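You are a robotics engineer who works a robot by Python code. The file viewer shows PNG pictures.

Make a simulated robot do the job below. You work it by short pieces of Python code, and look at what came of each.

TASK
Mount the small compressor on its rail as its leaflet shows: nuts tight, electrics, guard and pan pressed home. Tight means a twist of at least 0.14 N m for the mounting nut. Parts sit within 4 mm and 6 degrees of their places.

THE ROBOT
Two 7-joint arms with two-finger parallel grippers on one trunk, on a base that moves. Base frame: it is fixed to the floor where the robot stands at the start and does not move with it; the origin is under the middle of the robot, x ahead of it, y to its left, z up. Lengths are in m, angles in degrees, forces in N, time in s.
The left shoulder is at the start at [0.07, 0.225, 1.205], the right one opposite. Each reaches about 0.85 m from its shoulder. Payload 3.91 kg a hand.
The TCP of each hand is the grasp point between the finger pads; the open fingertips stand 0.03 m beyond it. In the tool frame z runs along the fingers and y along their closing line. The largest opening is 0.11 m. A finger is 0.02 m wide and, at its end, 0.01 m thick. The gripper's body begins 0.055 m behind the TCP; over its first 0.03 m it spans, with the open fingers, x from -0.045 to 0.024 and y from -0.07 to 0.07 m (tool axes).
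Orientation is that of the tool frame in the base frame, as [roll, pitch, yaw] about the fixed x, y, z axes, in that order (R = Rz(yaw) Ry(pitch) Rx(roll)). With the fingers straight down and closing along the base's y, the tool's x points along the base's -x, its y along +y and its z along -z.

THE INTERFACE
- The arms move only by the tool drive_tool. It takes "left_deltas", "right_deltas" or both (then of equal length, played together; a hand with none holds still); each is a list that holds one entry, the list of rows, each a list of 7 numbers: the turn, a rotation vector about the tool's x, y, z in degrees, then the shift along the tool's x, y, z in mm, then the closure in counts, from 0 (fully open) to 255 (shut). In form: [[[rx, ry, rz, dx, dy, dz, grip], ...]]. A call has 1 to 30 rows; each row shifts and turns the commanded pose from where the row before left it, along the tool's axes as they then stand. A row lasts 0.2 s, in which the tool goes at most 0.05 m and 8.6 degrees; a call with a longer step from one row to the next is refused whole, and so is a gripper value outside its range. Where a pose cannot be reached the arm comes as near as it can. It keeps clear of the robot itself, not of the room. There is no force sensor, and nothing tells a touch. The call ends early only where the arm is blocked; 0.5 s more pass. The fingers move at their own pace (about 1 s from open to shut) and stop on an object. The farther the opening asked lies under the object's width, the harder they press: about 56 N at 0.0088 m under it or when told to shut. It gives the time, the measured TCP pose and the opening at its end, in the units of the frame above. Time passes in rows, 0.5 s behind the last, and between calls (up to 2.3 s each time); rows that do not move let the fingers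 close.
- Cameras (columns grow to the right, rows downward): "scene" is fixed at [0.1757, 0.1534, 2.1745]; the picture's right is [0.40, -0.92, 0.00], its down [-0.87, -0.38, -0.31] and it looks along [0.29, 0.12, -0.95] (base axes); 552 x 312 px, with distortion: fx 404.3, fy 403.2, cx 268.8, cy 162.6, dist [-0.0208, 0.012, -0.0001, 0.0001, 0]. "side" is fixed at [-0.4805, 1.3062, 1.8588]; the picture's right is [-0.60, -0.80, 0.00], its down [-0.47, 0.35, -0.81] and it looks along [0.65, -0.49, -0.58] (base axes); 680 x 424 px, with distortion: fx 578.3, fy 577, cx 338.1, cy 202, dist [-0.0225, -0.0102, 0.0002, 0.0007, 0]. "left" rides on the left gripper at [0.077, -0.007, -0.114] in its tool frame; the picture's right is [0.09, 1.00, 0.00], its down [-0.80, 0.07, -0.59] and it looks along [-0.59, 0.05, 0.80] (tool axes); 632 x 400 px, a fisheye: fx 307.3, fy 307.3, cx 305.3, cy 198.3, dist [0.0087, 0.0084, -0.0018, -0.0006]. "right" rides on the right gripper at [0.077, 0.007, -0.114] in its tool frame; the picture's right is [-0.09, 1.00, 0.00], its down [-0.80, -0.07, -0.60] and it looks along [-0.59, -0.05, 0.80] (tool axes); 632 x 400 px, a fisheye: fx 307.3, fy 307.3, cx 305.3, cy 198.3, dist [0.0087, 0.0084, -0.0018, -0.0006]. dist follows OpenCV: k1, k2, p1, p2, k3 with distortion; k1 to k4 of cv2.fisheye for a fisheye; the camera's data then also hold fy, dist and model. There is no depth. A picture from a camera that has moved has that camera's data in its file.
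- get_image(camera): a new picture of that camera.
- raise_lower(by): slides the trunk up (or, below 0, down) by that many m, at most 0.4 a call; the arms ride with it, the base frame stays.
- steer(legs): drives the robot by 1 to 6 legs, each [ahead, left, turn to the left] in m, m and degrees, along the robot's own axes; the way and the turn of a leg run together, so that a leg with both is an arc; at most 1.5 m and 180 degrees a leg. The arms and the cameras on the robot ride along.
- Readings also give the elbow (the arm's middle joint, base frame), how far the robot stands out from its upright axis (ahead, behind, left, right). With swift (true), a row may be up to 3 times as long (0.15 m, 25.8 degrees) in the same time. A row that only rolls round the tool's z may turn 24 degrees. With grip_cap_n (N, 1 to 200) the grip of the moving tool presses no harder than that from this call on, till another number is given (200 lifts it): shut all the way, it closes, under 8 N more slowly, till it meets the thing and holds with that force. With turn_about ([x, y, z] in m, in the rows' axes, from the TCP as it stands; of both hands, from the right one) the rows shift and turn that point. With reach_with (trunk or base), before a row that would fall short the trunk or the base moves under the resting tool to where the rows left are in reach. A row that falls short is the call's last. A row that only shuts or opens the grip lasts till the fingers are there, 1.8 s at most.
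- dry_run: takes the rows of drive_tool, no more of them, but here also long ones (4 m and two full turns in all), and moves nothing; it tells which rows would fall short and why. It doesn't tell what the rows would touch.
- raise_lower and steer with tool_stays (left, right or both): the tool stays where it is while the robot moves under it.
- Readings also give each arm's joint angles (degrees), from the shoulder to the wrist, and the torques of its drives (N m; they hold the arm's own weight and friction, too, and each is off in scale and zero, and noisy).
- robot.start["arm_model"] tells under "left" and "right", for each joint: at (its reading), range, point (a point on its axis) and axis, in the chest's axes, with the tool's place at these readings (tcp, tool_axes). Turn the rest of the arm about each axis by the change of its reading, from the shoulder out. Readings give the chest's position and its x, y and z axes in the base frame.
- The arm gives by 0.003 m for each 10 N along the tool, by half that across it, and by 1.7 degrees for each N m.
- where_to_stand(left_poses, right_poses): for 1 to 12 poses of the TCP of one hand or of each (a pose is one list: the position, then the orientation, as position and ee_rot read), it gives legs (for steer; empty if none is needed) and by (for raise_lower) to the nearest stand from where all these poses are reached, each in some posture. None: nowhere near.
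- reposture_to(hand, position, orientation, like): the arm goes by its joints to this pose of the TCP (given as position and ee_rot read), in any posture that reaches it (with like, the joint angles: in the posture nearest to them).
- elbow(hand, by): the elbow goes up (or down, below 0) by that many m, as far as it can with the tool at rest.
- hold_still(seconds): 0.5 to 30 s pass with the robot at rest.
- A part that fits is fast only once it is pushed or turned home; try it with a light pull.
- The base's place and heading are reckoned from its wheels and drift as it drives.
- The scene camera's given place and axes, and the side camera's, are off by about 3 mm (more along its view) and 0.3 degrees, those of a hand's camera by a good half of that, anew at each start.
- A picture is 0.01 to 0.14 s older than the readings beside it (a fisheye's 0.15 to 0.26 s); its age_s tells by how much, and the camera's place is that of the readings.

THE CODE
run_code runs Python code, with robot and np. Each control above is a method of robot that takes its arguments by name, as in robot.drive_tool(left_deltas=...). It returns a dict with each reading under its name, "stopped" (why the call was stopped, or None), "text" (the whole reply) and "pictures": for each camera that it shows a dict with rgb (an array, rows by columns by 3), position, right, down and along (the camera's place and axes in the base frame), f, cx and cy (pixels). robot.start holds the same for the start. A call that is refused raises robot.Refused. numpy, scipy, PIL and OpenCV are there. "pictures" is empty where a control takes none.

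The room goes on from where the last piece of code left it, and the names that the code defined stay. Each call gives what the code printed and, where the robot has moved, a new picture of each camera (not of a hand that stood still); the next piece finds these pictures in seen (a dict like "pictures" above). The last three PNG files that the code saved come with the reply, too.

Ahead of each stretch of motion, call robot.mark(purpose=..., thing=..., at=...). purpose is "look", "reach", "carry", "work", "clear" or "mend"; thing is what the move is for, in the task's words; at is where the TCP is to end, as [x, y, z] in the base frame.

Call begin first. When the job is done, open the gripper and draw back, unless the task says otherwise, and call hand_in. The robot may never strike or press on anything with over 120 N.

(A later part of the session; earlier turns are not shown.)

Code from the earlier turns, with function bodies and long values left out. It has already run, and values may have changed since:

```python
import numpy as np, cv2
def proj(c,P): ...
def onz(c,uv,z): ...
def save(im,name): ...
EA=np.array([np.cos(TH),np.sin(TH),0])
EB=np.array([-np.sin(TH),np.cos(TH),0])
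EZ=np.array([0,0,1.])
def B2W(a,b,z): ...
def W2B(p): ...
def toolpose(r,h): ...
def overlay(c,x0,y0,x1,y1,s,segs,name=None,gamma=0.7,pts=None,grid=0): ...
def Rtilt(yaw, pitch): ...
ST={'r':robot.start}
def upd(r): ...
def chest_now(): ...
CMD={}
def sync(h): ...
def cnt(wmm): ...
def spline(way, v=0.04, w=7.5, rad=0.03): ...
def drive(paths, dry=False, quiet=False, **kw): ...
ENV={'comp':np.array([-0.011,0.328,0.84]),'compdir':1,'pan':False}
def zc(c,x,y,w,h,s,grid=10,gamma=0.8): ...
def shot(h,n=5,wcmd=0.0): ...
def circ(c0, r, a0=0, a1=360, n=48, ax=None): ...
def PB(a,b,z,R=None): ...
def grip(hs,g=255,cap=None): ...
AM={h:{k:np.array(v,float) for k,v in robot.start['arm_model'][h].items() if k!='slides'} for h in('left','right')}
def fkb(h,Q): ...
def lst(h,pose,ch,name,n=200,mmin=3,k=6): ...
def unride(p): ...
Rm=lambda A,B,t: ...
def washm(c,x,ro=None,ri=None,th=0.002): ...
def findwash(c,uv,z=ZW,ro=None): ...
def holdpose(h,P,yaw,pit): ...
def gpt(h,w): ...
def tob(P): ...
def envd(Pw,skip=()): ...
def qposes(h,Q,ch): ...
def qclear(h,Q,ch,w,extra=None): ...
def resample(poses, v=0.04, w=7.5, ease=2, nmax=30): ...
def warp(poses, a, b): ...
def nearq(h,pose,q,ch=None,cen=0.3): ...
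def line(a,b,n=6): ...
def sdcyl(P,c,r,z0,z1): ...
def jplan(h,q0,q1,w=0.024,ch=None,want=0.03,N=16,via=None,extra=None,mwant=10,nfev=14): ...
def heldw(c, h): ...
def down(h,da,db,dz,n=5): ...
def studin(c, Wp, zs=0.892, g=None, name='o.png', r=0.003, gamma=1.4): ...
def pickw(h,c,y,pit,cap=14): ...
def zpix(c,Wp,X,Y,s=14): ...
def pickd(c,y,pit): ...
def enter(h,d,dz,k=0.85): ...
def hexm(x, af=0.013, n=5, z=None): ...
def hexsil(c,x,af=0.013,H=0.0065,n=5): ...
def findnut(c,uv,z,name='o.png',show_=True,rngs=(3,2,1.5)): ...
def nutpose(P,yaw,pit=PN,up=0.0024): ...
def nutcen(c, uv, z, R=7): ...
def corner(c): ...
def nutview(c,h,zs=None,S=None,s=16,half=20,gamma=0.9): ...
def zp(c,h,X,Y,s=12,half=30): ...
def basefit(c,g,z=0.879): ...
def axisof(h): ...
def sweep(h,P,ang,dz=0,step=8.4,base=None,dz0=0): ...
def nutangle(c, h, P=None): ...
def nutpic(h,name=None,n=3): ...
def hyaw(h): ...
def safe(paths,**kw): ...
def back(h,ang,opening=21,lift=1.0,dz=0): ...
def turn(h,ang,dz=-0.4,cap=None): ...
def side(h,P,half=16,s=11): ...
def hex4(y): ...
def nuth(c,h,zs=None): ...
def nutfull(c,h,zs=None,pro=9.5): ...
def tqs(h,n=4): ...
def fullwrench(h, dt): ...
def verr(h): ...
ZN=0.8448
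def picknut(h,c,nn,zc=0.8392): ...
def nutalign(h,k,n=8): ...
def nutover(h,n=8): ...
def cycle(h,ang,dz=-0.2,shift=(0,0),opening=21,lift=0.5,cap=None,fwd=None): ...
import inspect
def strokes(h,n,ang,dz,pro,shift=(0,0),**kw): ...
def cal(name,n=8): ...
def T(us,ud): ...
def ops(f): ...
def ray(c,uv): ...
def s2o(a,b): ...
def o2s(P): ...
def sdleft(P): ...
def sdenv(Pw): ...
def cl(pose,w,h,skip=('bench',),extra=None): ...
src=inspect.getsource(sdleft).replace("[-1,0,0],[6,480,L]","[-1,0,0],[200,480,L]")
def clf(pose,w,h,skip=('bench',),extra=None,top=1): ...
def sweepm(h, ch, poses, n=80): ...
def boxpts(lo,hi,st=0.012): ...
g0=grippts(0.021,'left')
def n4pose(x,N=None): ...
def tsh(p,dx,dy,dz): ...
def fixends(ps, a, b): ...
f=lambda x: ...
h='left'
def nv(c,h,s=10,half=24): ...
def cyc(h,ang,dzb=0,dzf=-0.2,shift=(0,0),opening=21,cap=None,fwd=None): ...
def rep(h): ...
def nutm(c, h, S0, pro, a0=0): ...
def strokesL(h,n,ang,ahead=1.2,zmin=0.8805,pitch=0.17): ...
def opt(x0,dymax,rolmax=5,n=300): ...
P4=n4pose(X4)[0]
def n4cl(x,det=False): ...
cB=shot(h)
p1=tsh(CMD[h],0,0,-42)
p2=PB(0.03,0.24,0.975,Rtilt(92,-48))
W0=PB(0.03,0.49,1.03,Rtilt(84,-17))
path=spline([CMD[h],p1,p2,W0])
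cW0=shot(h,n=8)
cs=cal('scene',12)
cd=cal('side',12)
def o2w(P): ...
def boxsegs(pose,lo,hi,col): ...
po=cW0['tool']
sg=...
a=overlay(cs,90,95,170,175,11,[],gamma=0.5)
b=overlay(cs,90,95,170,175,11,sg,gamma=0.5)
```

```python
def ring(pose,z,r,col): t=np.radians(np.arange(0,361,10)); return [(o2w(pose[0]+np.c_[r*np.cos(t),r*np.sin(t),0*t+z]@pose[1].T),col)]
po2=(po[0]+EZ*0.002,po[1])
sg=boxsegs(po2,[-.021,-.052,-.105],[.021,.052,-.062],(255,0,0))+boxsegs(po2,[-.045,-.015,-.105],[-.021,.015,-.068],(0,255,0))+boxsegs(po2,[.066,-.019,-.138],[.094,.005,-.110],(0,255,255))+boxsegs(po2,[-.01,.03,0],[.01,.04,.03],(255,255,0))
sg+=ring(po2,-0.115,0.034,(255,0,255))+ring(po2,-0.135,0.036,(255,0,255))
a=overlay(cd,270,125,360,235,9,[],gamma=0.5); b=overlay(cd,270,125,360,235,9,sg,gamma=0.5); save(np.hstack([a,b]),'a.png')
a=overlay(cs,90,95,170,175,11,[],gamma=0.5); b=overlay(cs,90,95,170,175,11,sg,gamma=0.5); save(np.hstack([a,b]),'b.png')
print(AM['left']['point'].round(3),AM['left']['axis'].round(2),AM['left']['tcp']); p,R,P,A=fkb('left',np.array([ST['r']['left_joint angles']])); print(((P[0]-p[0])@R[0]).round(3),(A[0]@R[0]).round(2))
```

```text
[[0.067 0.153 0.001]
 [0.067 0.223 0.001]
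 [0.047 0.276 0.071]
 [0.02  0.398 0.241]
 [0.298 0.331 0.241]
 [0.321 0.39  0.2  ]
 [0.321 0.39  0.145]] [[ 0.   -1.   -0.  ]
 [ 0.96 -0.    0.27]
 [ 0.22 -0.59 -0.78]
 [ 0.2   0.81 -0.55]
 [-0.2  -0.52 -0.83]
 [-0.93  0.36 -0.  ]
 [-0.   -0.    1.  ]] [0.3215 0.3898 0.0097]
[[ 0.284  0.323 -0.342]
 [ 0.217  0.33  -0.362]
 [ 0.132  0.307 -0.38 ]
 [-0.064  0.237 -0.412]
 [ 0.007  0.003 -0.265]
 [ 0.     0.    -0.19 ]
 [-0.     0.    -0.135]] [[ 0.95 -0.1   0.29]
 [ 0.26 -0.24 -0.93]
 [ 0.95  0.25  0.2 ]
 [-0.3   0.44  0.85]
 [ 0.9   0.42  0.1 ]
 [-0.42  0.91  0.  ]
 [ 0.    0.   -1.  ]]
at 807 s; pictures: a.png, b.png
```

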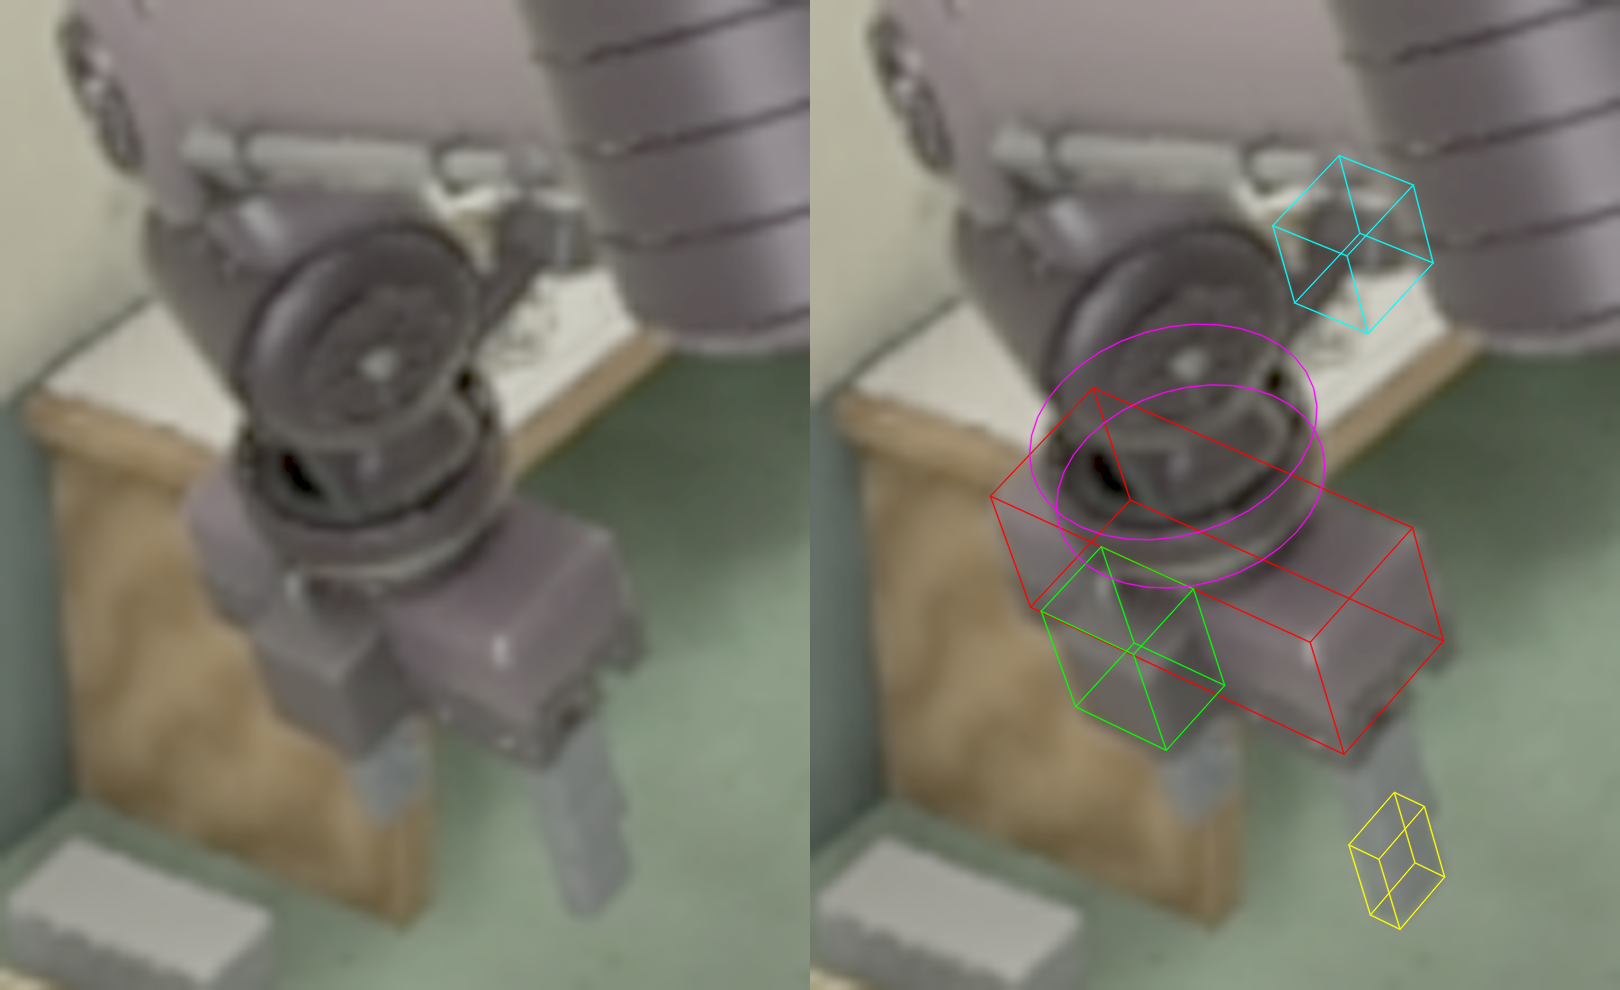

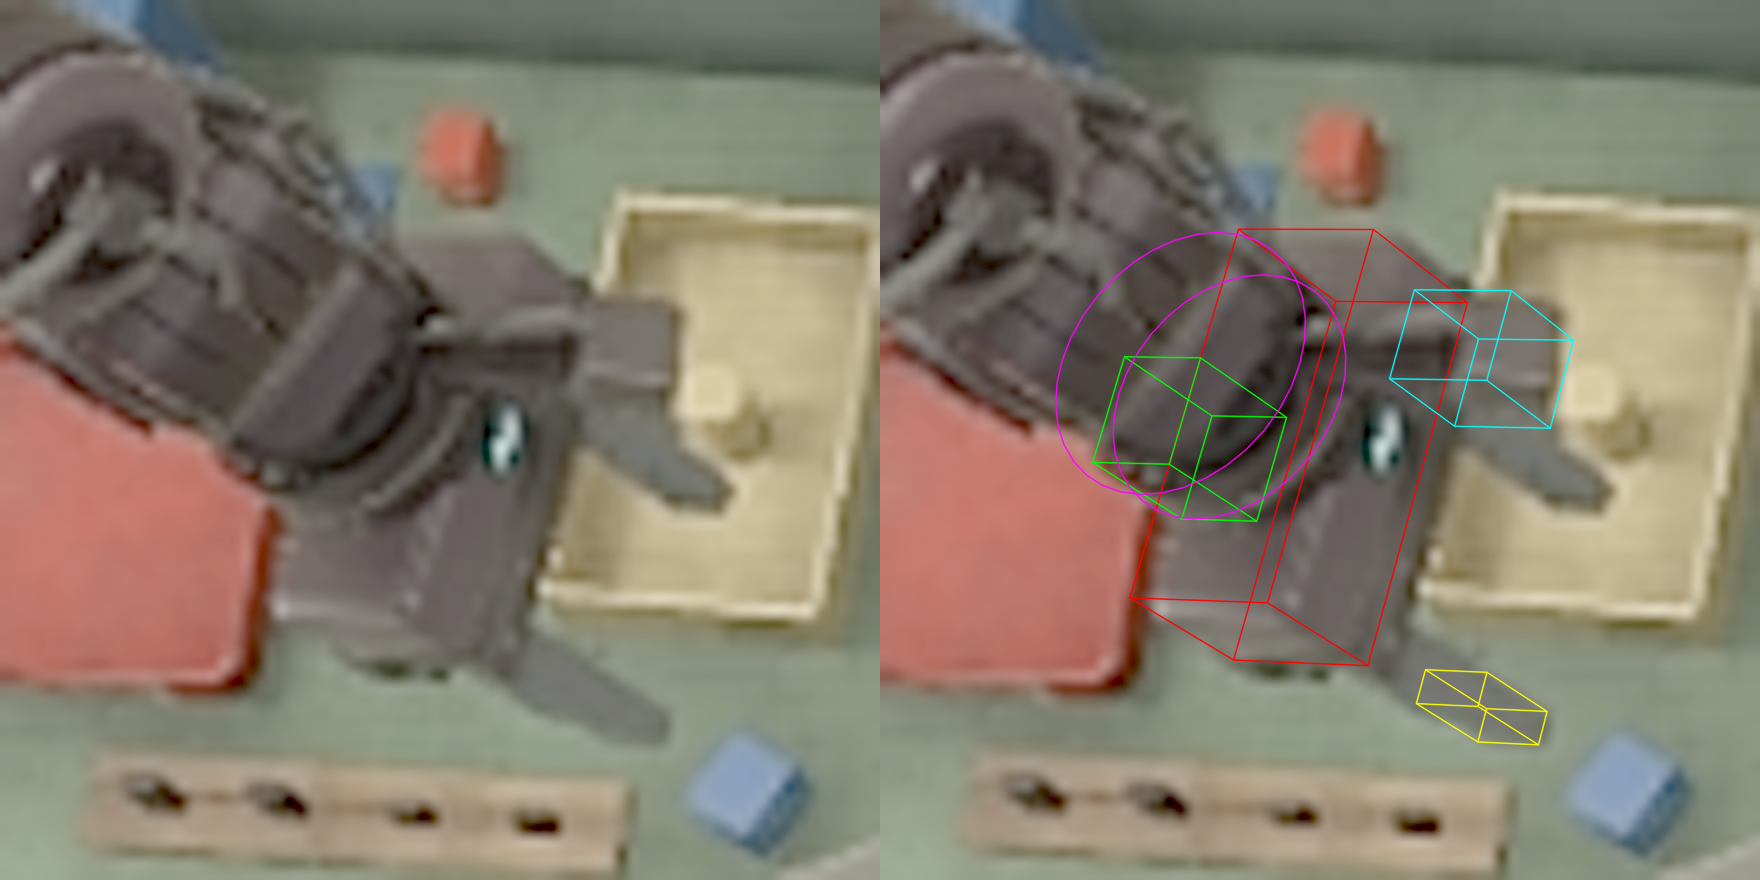

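```python
def cylpts(r,z0,z1,n=20): t=np.radians(np.arange(0,360,360/n)); return np.array([[r*np.cos(k),r*np.sin(k),z] for k in t for z in np.linspace(z0,z1,5)])
PARTS={'body':boxpts([-.022,-.053,-.104],[.024,.053,-.055],0.007),'motor':boxpts([-.045,-.015,-.10],[-.022,.015,-.06],0.008),'flange':cylpts(0.036,-.105,-.15),'wrist':cylpts(0.052,-.15,-.245),'cam':boxpts([.070,-.021,-.144],[.102,.007,-.108],0.01)}
FIX=np.vstack(list(PARTS.values())); FN=np.concatenate([[k]*len(v) for k,v in PARTS.items()])
cr=np.vstack([boxpts([-.014,.0105,-.056],[.014,.029,-.04],0.01),boxpts([-.014,-.029,-.056],[.014,-.0105,-.04],0.01)])
F0=np.vstack([g0['tip'],g0['finger'],cr]); F0N=np.r_[['tip']*156,['finger']*168,['carr']*len(cr)]
for x0,dym in [([212,-37,0,0,0],0),([225,-35,0,0,0],0),([240,-30,0,0,0],0),([265,-25,0,0,0],0),([90,10,0,0,0],0),([212,-37,0,0,0],10),([240,-30,0,0,-8],12),([265,-25,0,0,-8],12)]:
    x=opt(x0,dym,1.5,200); print(dym,x.round(1),n4cl(x,True))
```

```text
0 [206.4 -42.1   1.5  -2.2  -0. ] [(5.0, 'bluebox', 'body'), (5.1, 'pump', 'wrist'), (5.3, 'stand2', 'body'), (11.2, 'tabs', 'tip')]
0 [208.3 -41.6   0.6  -1.9  -0. ] [(5.0, 'bluebox', 'body'), (5.3, 'stand2', 'body'), (6.0, 'pump', 'wrist'), (11.3, 'tabs', 'tip')]
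0 [243.5 -27.4  -1.5   2.5  -0. ] [(2.1, 'bluebox', 'body'), (2.2, 'stand2', 'cam'), (21.0, 'tabs', 'tip'), (25.9, 'knobs', 'finger')]
0 [268.3 -23.8  -0.5   1.   -0. ] [(-0.4, 'bluebox', 'motor'), (0.1, 'stand2', 'cam'), (20.6, 'wall', 'body'), (24.0, 'tabs', 'body')]
0 [66.3 18.5  1.5  2.5 -0. ] [(10.8, 'stand2', 'motor'), (11.3, 'bluebox', 'body'), (17.5, 'tabs', 'tip'), (25.1, 'knobs', 'finger')]
10 [203.6 -42.3   1.5  -2.5   2.2] [(4.7, 'pump', 'wrist'), (4.9, 'stand2', 'body'), (5.5, 'bluebox', 'body'), (7.0, 'tabs', 'tip')]
12 [249.9 -28.5  -1.5   0.8 -12. ] [(3.6, 'stand2', 'cam'), (3.9, 'bluebox', 'body'), (10.8, 'knobs', 'finger'), (21.5, 'tabs', 'tip')]
12 [269.8 -23.8  -1.5   1.1 -12. ] [(-0.3, 'bluebox', 'motor'), (0.3, 'stand2', 'cam'), (3.6, 'knobs', 'finger'), (25.4, 'tabs', 'body')]
at 807 s; pictures: none, as the robot has not moved
```

```python
XA=[208,-42,0,-1.5,0]; PA=n4pose(XA)[0]; print(n4cl(XA,True)); ch=chest_now(); qn=np.array(ST['r']['left_joint angles'])
HV=(PA[0]+EZ*0.12-(EA*0.88+EB*0.47)*0.045,PA[1])
for zc_ in(1.36,1.3,1.24):
    c2=(ch[0]+EZ*(zc_-ch[0][2]),ch[1]); lst('left',PA,c2,'A %.2f'%zc_,k=4); lst('left',HV,c2,'hover',k=3); lst('left',CMD[h],c2,'here',k=3)
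```

```text
[(4.1, 'stand2', 'body'), (4.9, 'pump', 'wrist'), (6.1, 'bluebox', 'body'), (11.4, 'tabs', 'tip')]
A 1.36 0
hover 92
     m 27 [34, 12, 61, 66, -1, -58, 142] elbow [-139, 501, 1127]
     m 27 [43, 9, 69, 65, 14, -57, 119] elbow [-104, 485, 1152]
     m 26 [81, 76, -117, 65, -17, -4, -66] elbow [-225, 708, 1338]
here 29
     m 21 [104, 72, -121, 109, -63, 13, -149] elbow [-200, 700, 1377]
     m 16 [-49, 121, 21, 112, -42, 21, -140] elbow [-175, 673, 1453]
     m 14 [84, 73, -98, 108, -70, 9, -151] elbow [-207, 703, 1348]
A 1.30 89
     m  9 [42, 23, 61, 35, 0, -41, 140] elbow [-125, 556, 1106]
     m  9 [72, 55, -135, 35, -2, 9, -44] elbow [-140, 658, 1230]
     m  8 [64, 57, -111, 35, -11, 8, -61] elbow [-155, 664, 1217]
     m  8 [49, 21, 74, 35, 11, -39, 117] elbow [-102, 548, 1125]
hover 113
     m 31 [39, 11, 59, 73, 10, -66, 133] elbow [-120, 495, 1081]
     m 30 [91, 82, -115, 71, -27, -6, -71] elbow [-251, 716, 1294]
     m 30 [48, 8, 66, 71, 28, -63, 108] elbow [-86, 483, 1111]
here 19
     m 27 [-38, 119, 22, 115, -51, 25, -140] elbow [-203, 680, 1408]
     m 16 [121, 72, -129, 113, -68, 19, -146] elbow [-211, 701, 1346]
     m 11 [-31, 135, 3, 117, -28, 31, -131] elbow [-185, 632, 1474]
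A 1.24 89
     m 17 [39, 21, 56, 50, -1, -52, 146] elbow [-127, 542, 1036]
     m 17 [83, 65, -127, 49, -14, 5, -58] elbow [-172, 686, 1212]
     m 17 [48, 17, 66, 49, 14, -50, 122] elbow [-96, 526, 1058]
     m 16 [70, 67, -102, 48, -21, 2, -71] elbow [-186, 690, 1191]
hover 111
     m 34 [40, 14, 53, 77, 14, -74, 134] elbow [-117, 507, 1028]
     m 32 [47, 11, 56, 75, 35, -71, 110] elbow [-89, 497, 1052]
     m 32 [92, 86, -103, 74, -39, -9, -75] elbow [-270, 719, 1238]
here 14
     m 26 [-27, 119, 21, 116, -58, 32, -139] elbow [-224, 679, 1368]
     m 12 [-20, 135, 4, 119, -36, 38, -131] elbow [-220, 634, 1433]
     m  9 [-47, 109, 48, 114, -74, 26, -144] elbow [-221, 700, 1307]
at 807 s; pictures: none, as the robot has not moved
```

```python
def grippts2(w):
    F=F0.copy(); F[:,1]+=np.sign(F[:,1])*(w-0.021)/2; return np.vstack([FIX,F]),np.r_[FN,F0N]
def cl2(pose,w,skip=('bench',),top=2,extra=None):
    X,N=grippts2(w)
    if extra is not None: X=np.vstack([X,extra]); N=np.r_[N,['load']*len(extra)]
    W=pose[0]+X@pose[1].T; P=tob(W); d=sdleft(P) if P[:,1].min()>0.45 else sdenv(W); d['wall']=s2o(0.266,P[:,1].mean())[0]-P[:,0]
    return sorted((round(float(v.min())*1000,1),e,str(N[v.argmin()])) for e,v in d.items() if e not in skip and not((e,str(N[v.argmin()])) in skip))[:top]
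HV=(PA[0]+EZ*0.125-(EA*0.88+EB*0.47)*0.035,PA[1]); print(W2B(HV[0]))
way=[CMD[h],PB(0.06,0.66,1.04,Rtilt(150,-30)),PB(0.115,0.81,1.02,Rtilt(200,-40)),HV]
path=spline(way); print(len(path))
for p in path: print((W2B(p[0])*1000).round(),cl2(p,0.024))
print(drive({h:(path,cnt(21))},dry=True)['text'])
```

```text
[0.16850235 0.87391614 0.99318565]
20
[  31.  496. 1030.] [(122.6, 'stand', 'tip'), (127.7, 'pan0', 'tip')]
[  34.  513. 1031.] [(128.5, 'pan0', 'tip'), (132.4, 'blue0', 'tip')]
[  37.  531. 1032.] [(129.4, 'pan0', 'tip'), (129.8, 'vanes', 'tip')]
[  40.  549. 1033.] [(128.9, 'vanes', 'tip'), (130.3, 'pan0', 'tip')]
[  44.  568. 1035.] [(130.0, 'vanes', 'tip'), (131.6, 'pan0', 'tip')]
[  47.  586. 1036.] [(131.8, 'vanes', 'tip'), (135.1, 'pan0', 'tip')]
[  50.  605. 1037.] [(133.8, 'vanes', 'tip'), (139.2, 'pan0', 'tip')]
[  53.  623. 1038.] [(136.1, 'vanes', 'tip'), (143.0, 'pan0', 'tip')]
[  57.  641. 1039.] [(136.0, 'bluebox', 'tip'), (138.8, 'vanes', 'tip')]
[  61.  661. 1039.] [(126.6, 'bluebox', 'tip'), (141.3, 'vanes', 'tip')]
[  68.  682. 1037.] [(117.4, 'bluebox', 'tip'), (123.9, 'pump', 'tip')]
[  76.  703. 1034.] [(103.5, 'pump', 'tip'), (111.2, 'bluebox', 'tip')]
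[  84.  724. 1031.] [(85.6, 'pump', 'tip'), (105.7, 'bluebox', 'tip')]
[  91.  746. 1029.] [(70.8, 'pump', 'tip'), (99.9, 'bluebox', 'tip')]
[  99.  767. 1026.] [(61.8, 'pump', 'tip'), (91.3, 'bluebox', 'tip')]
[ 107.  789. 1023.] [(58.8, 'pump', 'body'), (83.3, 'bluebox', 'tip')]
[ 119.  812. 1018.] [(43.8, 'pump', 'body'), (71.7, 'bluebox', 'tip')]
[ 139.  839. 1008.] [(32.7, 'pump', 'body'), (50.6, 'bluebox', 'tip')]
[161. 865. 997.] [(38.9, 'pump', 'body'), (45.1, 'bluebox', 'tip')]
[169. 874. 993.] [(37.5, 'stand2', 'tip'), (42.6, 'pump', 'body')]
dry: every row is in reach
every row is in reach
at 807 s; pictures: scene, side
```

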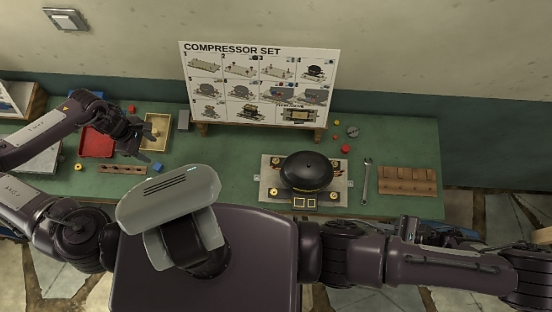

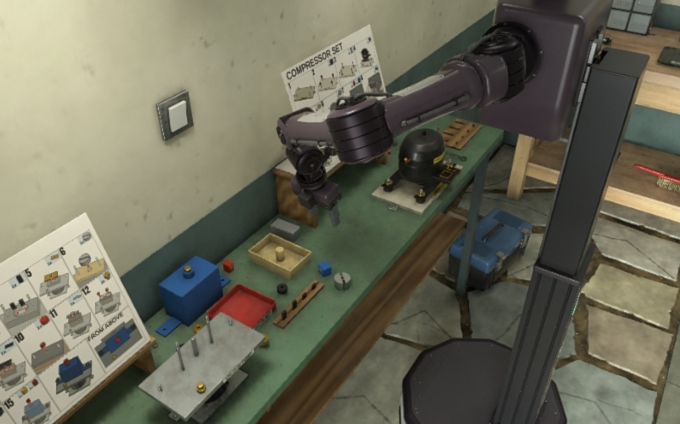

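```python
drive({h:(path,cnt(21))}); cH=shot(h,n=8)
def big(c,s=2.5): return cv2.resize(np.clip(c['rgb'],0,255).astype(np.uint8),None,fx=s,fy=s,interpolation=cv2.INTER_CUBIC)
def SW(a,b,z): return B2W(*s2o(a/1000,b/1000),z/1000)
def poly(pts,col): return [(np.array([SW(*(np.array(p)*(1-u)+np.array(q)*u)) for u in np.linspace(0,1,8)]),col) for p,q in zip(pts[:-1],pts[1:])]
def leftsegs():
    return poly([(244,830,937),(171,830,937),(171,710,937)],(255,0,0))+poly([(171,830,937),(171,830,840)],(255,0,0))+poly([(264,944,940),(126,944,940),(126,1100,940)],(255,255,0))+poly([(-56,814,940),(67,814,940),(67,1040,940)],(0,255,255))+poly([(190,830,843),(190,884,843),(222,884,843),(222,830,843)],(255,0,255))+[(circ(SW(124,890,862),0.014),(0,255,0)),(circ(SW(131,832,864),0.014),(0,255,0)),(circ(SW(193,910,844),0.006),(0,255,0))]+poly([(139,957,840),(266,957,840)],(255,255,0))
overlay(cH,100,0,560,260,4,leftsegs(),'a.png')
```

```text
left abz [167.  873.5 996.4] err [-1.5 -0.4  3.2] [-0.01  0.   -0.1 ] w 21.2 q [59, 66, -103, 50, -10, -1, -66] tq [11.36, 8.39, 5.87, -2.19, 1.14, -0.5, -0.08]
at 811 s; pictures: scene, left, side, a.png
```

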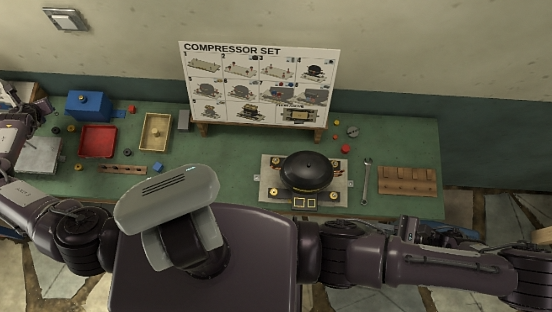

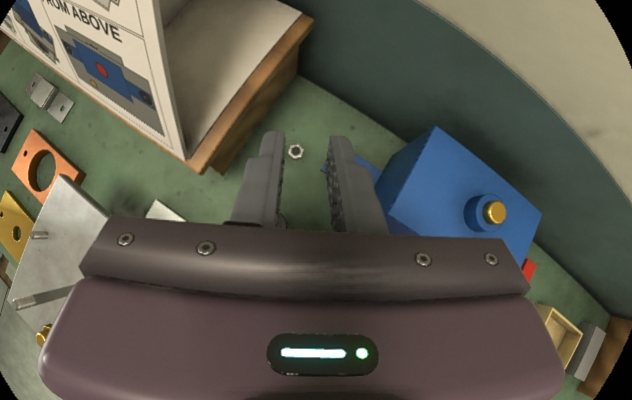

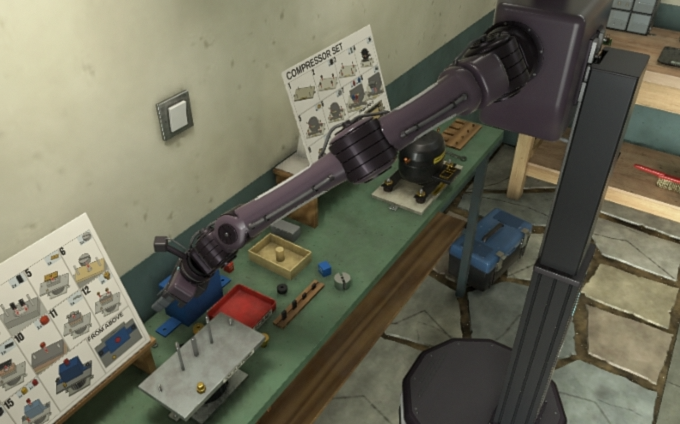

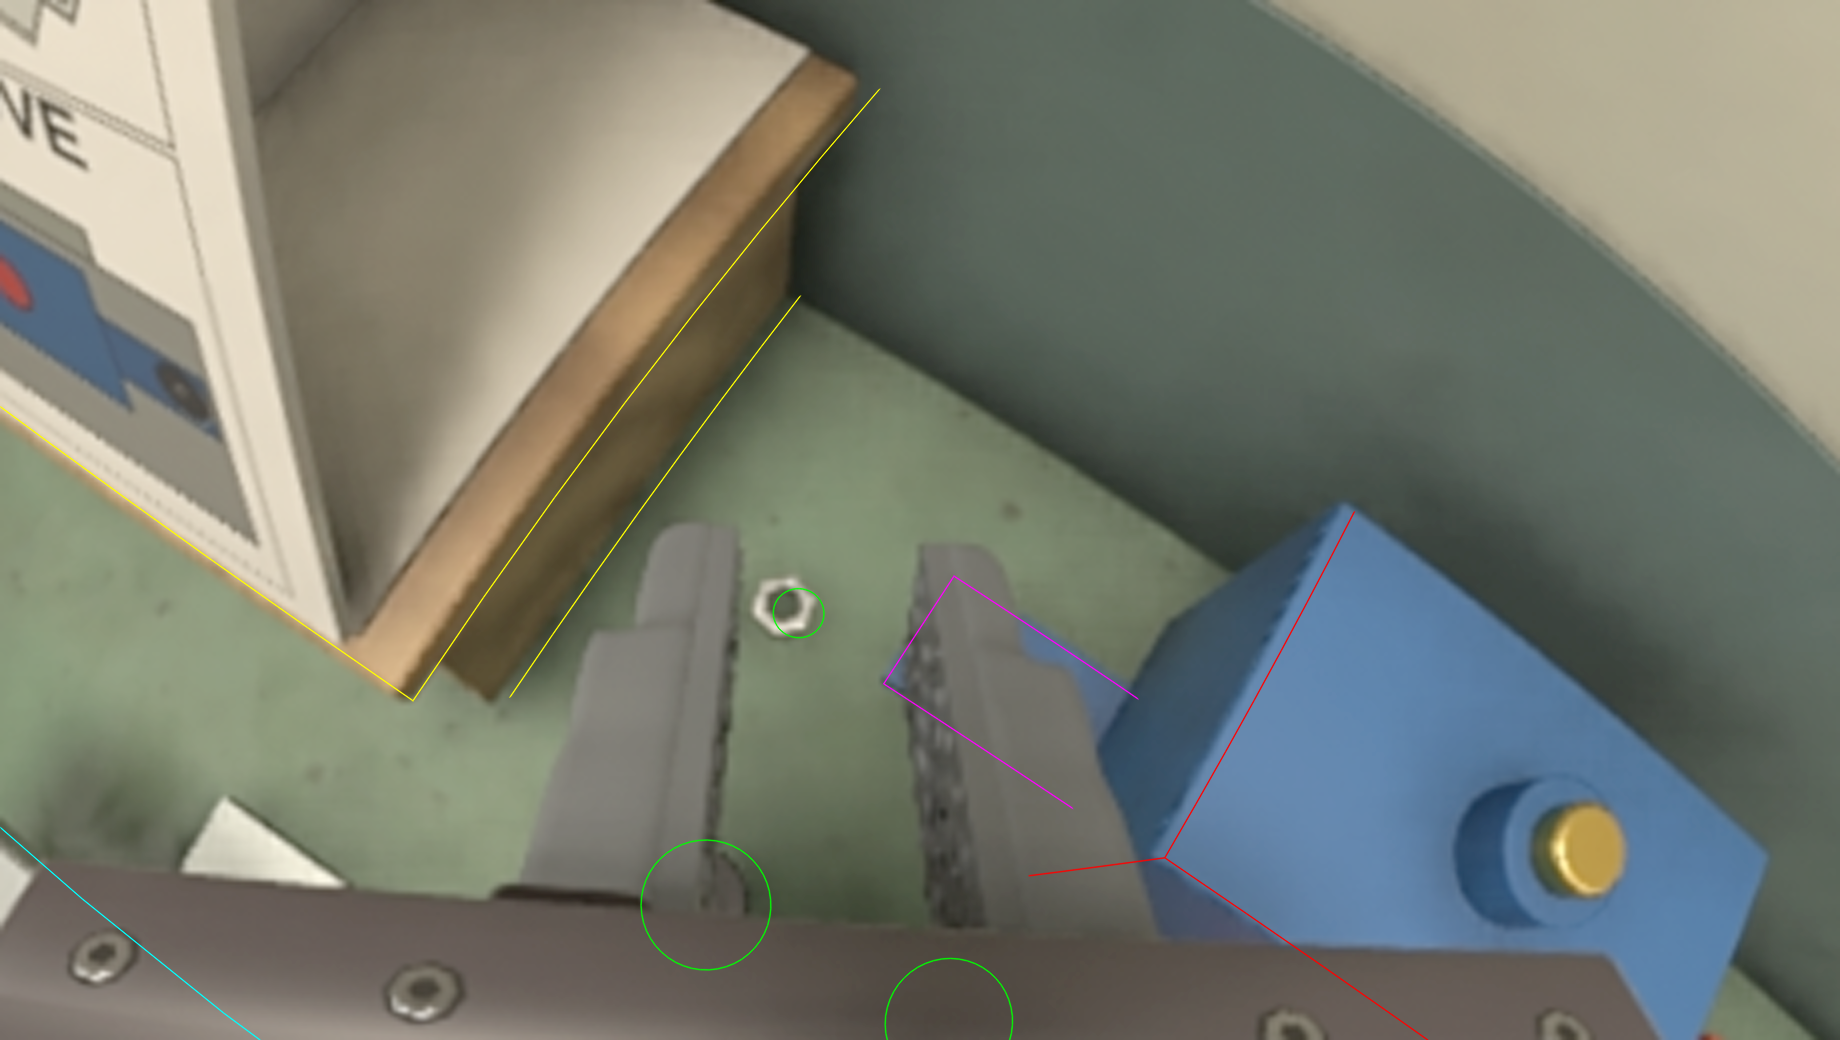

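```python
uv=nutcen(cH,(296,151.5),ZN,3); n4,yy=findnut(cH,uv,0.8445,name='a.png')
f=lambda uv,z:(o2s(tob(onz(cH,uv,z)[None]))[0]*1000).round(1)
print('nut',(o2s(np.array([[n4[0],n4[1],0]]))*1000).round(1))
save(np.hstack([zc(cH,180,145,50,45,16,grid=5),zc(cH,370,190,50,45,16,grid=5)]),'b.png')
print('shelf',f((199.0,173.0),0.939),f((314,19.5),0.939),'box',f((388.4,213.0),0.937),f((436,125.3),0.937),'leg',f((222.7,175.2),0.839),'tab',f((320.5,170.3),0.842),'leaflet',f((186,161),0.943),'pump',f((62,174.5),0.94))
```

```text
hole [211.72 901.14   4.25] hex [211.59 901.15] flat az -15.7 (ring -15.8) af 12.94
nut [[192.6 914.    0. ]]
shelf [125.5 947.1 939. ] [264.2 948.7 939. ] box [170.7 831.7 937. ] [244.4 832.1 937. ] leg [135.6 960.  839. ] tab [190.4 884.  842. ] leaflet [127.1 957.6 943. ] pump [  65.4 1041.4  940. ]
at 811 s; pictures: a.png, b.png
```

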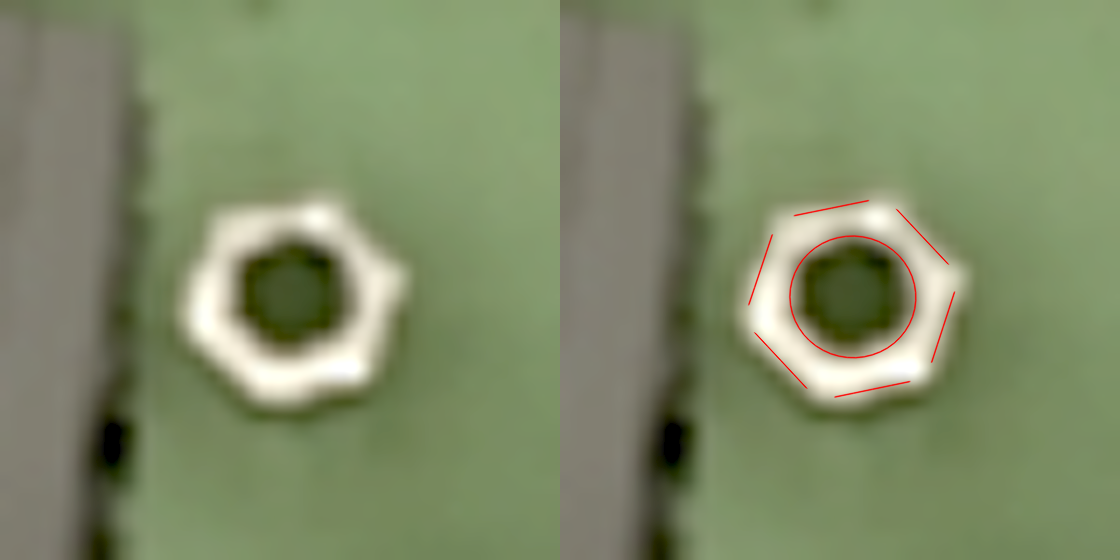

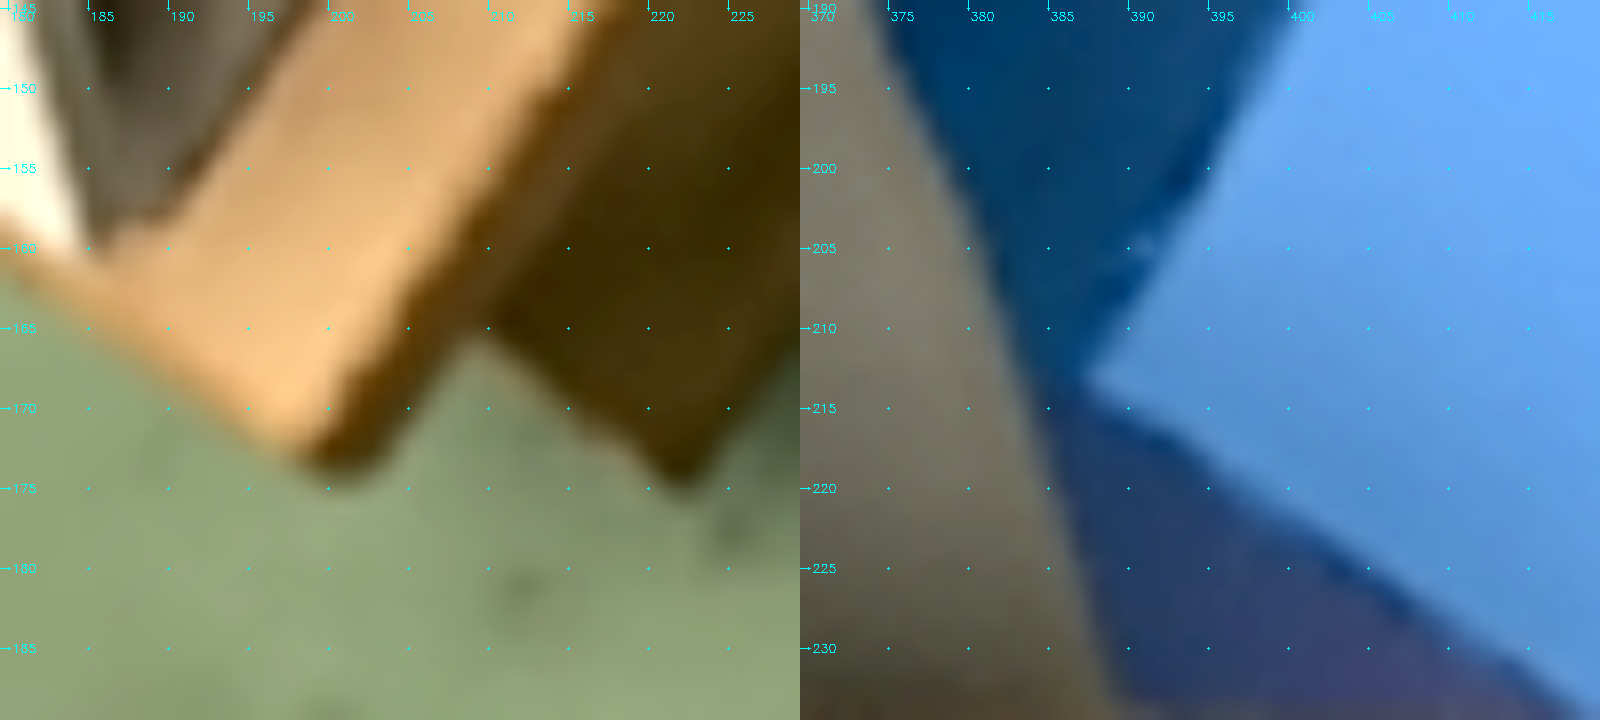

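```python
src=inspect.getsource(sdleft) if False else src
src=src.replace("bx([171,710,830],[244,830,938])","bx([170.5,712,830],[244,832.5,938])").replace("bx([126,944,921],[270,1450,941])","bx([125.5,947,921],[270,1450,940])").replace("bx([139,956,830],[270,976,930])","bx([135,959,830],[270,979,930])").replace("S-[128,956,944]","S-[127,957.5,943]").replace("bx([-57,814,830],[68,1050,940]),cy((23,888),5,1015)","bx([-57,816,830],[67,1050,940]),cy((23,890),5,1015)").replace("bx([190,655,830],[222,884,843])","bx([190,657,830],[222,886,843])")
exec(src); N4=np.r_[(n4[:2]+yy[:2])/2,ZN]
for x0 in([208,-42,0,-1,0],[206,-45,0,-1,0],[210,-38,0,0,0]):
    x=opt(x0,0,0.01,200); print(x.round(1),n4cl(x,True))
for y in(206,207,208,209,210,211):
    print(y,[(p,[v[0] for v in sorted(n4cl([y,p,0,-1,0],True),key=lambda v:v[1]) if v[1]!='tabs']) for p in(-40,-42,-44)])
r=upd(robot.raise_lower(by=-0.19,tool_stays='left')); sync('right'); print(r['text']); print((toolpose(r,'left')[0]-CMD['left'][0])*1000)
```

```text
[210.3 -41.6   0.   -1.6  -0. ] [(4.9, 'bluebox', 'body'), (5.1, 'stand2', 'body'), (5.8, 'pump', 'wrist'), (13.1, 'tabs', 'tip')]
[209.6 -42.   -0.   -2.5  -0. ] [(4.9, 'pump', 'wrist'), (5.1, 'stand2', 'body'), (6.0, 'bluebox', 'body'), (12.7, 'tabs', 'tip')]
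[210.3 -41.9   0.   -1.1  -0. ] [(4.9, 'bluebox', 'body'), (5.0, 'stand2', 'body'), (5.3, 'pump', 'wrist'), (13.3, 'tabs', 'tip')]
206 [(-40, [9.5, 6.7, -0.4]), (-42, [9.4, 2.8, 0.9]), (-44, [9.6, -0.5, 2.2])]
207 [(-40, [8.4, 7.8, 0.5]), (-42, [8.4, 4.9, 1.9]), (-44, [8.4, -0.5, 3.2])]
208 [(-40, [7.3, 9.5, 1.4]), (-42, [7.5, 4.9, 2.8]), (-44, [7.3, -0.5, 4.2])]
209 [(-40, [6.3, 10.1, 2.3]), (-42, [6.4, 4.9, 3.8]), (-44, [6.3, -0.5, 5.2])]
210 [(-40, [5.3, 10.1, 3.3]), (-42, [5.2, 4.9, 4.7]), (-44, [5.4, -0.5, 6.2])]
211 [(-40, [4.3, 10.1, 4.2]), (-42, [4.2, 4.9, 5.7]), (-44, [4.6, -0.5, 7.2])]
clock: 814.4
left_position: [0.4347, 1.0768, 0.9967]
left_ee_rot: [-180.0, -42.0, 47.9]
left_width: 0.0212
left_joint angles: [87.9, 84.7, -99.3, 72.3, -38.5, -8.2, -75.8]
left_joint torques: [9.08, 0.53, 8.92, -0.41, 1.34, -0.23, 0.02]
left_elbow: [0.0826, 0.7862, 1.251]
right_position: [0.4398, -0.0463, 0.9092]
right_ee_rot: [179.9, -66.2, 98.1]
right_width: 0.0241
right_joint angles: [21.6, 110.1, -97.3, 106.9, 6.1, 67.0, -157.4]
right_joint torques: [1.15, 10.47, 3.05, 0.51, 0.42, 0.73, 0.04]
right_elbow: [0.356, -0.2144, 1.3267]
trunk travel left (down, up): [-0.747, 0.193]
robot x, y, heading: [0.1502, 0.2542, 19.9]
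stands out: [0.581, 0.265, 0.717, 0.604]
chest position: [0.1516, 0.2554, 1.2528]
chest axes: [[0.9409, 0.3388, -0.0022], [-0.3388, 0.9409, -0.0003], [0.002, 0.0011, 1.0]]
[-1.05852273 -0.3521448   3.51434917]
at 814 s; pictures: scene, right, side
```

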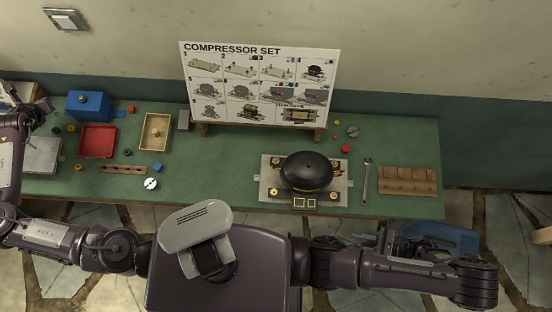

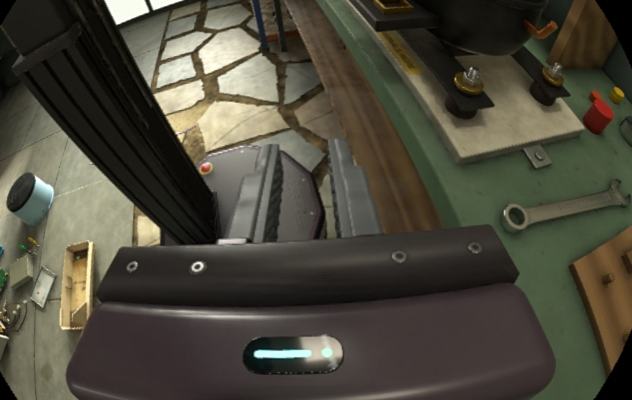

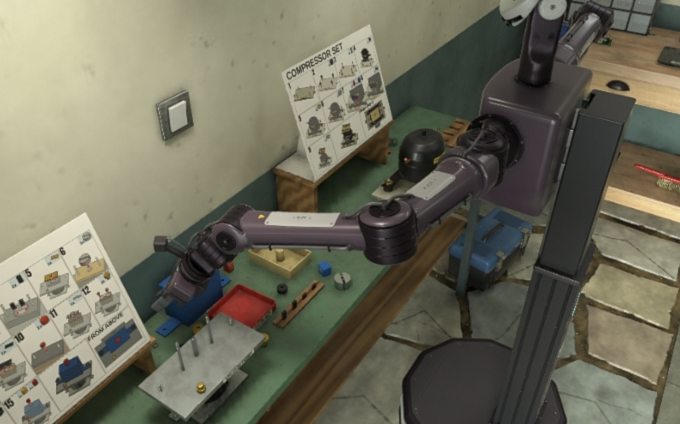

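```python
XA=[210.3,-41,0,-1.3,0]; PA=n4pose(XA)[0]; print(n4cl(XA,True))
off=toolpose(ST['r'],h)[0]-CMD[h][0]
M=(PA[0]+EZ*0.05-off*[1,1,0.6],PA[1]); mid=(PA[0]+EZ*0.085-(EA*0.87+EB*0.5)*0.010-off,PA[1])
path=spline([CMD[h],mid,M],v=0.025)
for p in path: print((W2B(p[0]+off)*1000).round(),cl2((p[0]+off,p[1]),0.021))
safe({h:(path,cnt(21))}); cM=shot(h,n=8)
uv=nutcen(cM,proj(cM,B2W(*N4))[0],ZN,4); n4b,yb=findnut(cM,uv,0.8445,name=None)
def leftsegs():
    return poly([(244,832.5,937),(170.5,832.5,937),(170.5,712,937)],(255,0,0))+poly([(170.5,832.5,937),(170.5,832.5,840)],(255,0,0))+poly([(264,947,939),(125.5,947,939),(125.5,1100,939)],(255,255,0))+poly([(190,832,842),(190,886,842),(222,886,842),(222,832,842)],(255,0,255))+[(circ(B2W(*N4),0.006),(0,255,0))]
overlay(cM,60,0,560,260,3.6,leftsegs(),'a.png'); print(corner(cM)*1000)
cd=cal('side',8); po=cM['tool']
sg=boxsegs(po,[-.021,-.052,-.105],[.021,.052,-.055],(255,0,0))+ring(po,-0.15,0.052,(255,0,255))+ring(po,-0.19,0.052,(255,0,255))
overlay(cd,130,230,270,380,8,sg,'b.png',gamma=0.6)
```

```text
[(4.4, 'stand2', 'body'), (4.9, 'bluebox', 'body'), (7.5, 'pump', 'wrist'), (13.3, 'tabs', 'tip')]
[170. 875. 992.] [(38.7, 'stand2', 'tip'), (43.0, 'pump', 'body')]
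[177. 880. 980.] [(32.4, 'stand2', 'tip'), (40.9, 'pump', 'body')]
[186. 886. 960.] [(17.3, 'stand2', 'tip'), (41.4, 'pump', 'body')]
[194. 891. 939.] [(11.7, 'stand2', 'tip'), (30.3, 'bluebox', 'body')]
[199. 893. 925.] [(12.3, 'stand2', 'finger'), (15.9, 'bluebox', 'body')]
[200. 894. 920.] [(11.3, 'bluebox', 'body'), (11.6, 'stand2', 'finger')]
dry: every row is in reach
left abz [199.4 892.3 919.1] err [-1.4 -1.8  2.8] [0.03 0.2  0.2 ] w 21.2 q [77, 71, -102, 53, -28, -2, -72] tq [12.28, 4.21, 7.21, -1.39, 1.17, -0.38, -0.04]
hole [211.05 900.27   4.33] hex [211.02 900.29] flat az -17.9 (ring -18.7) af 12.76
[210.41882203 898.71693807 890.72706419]
at 817 s; pictures: scene, left, side, a.png, b.png
```

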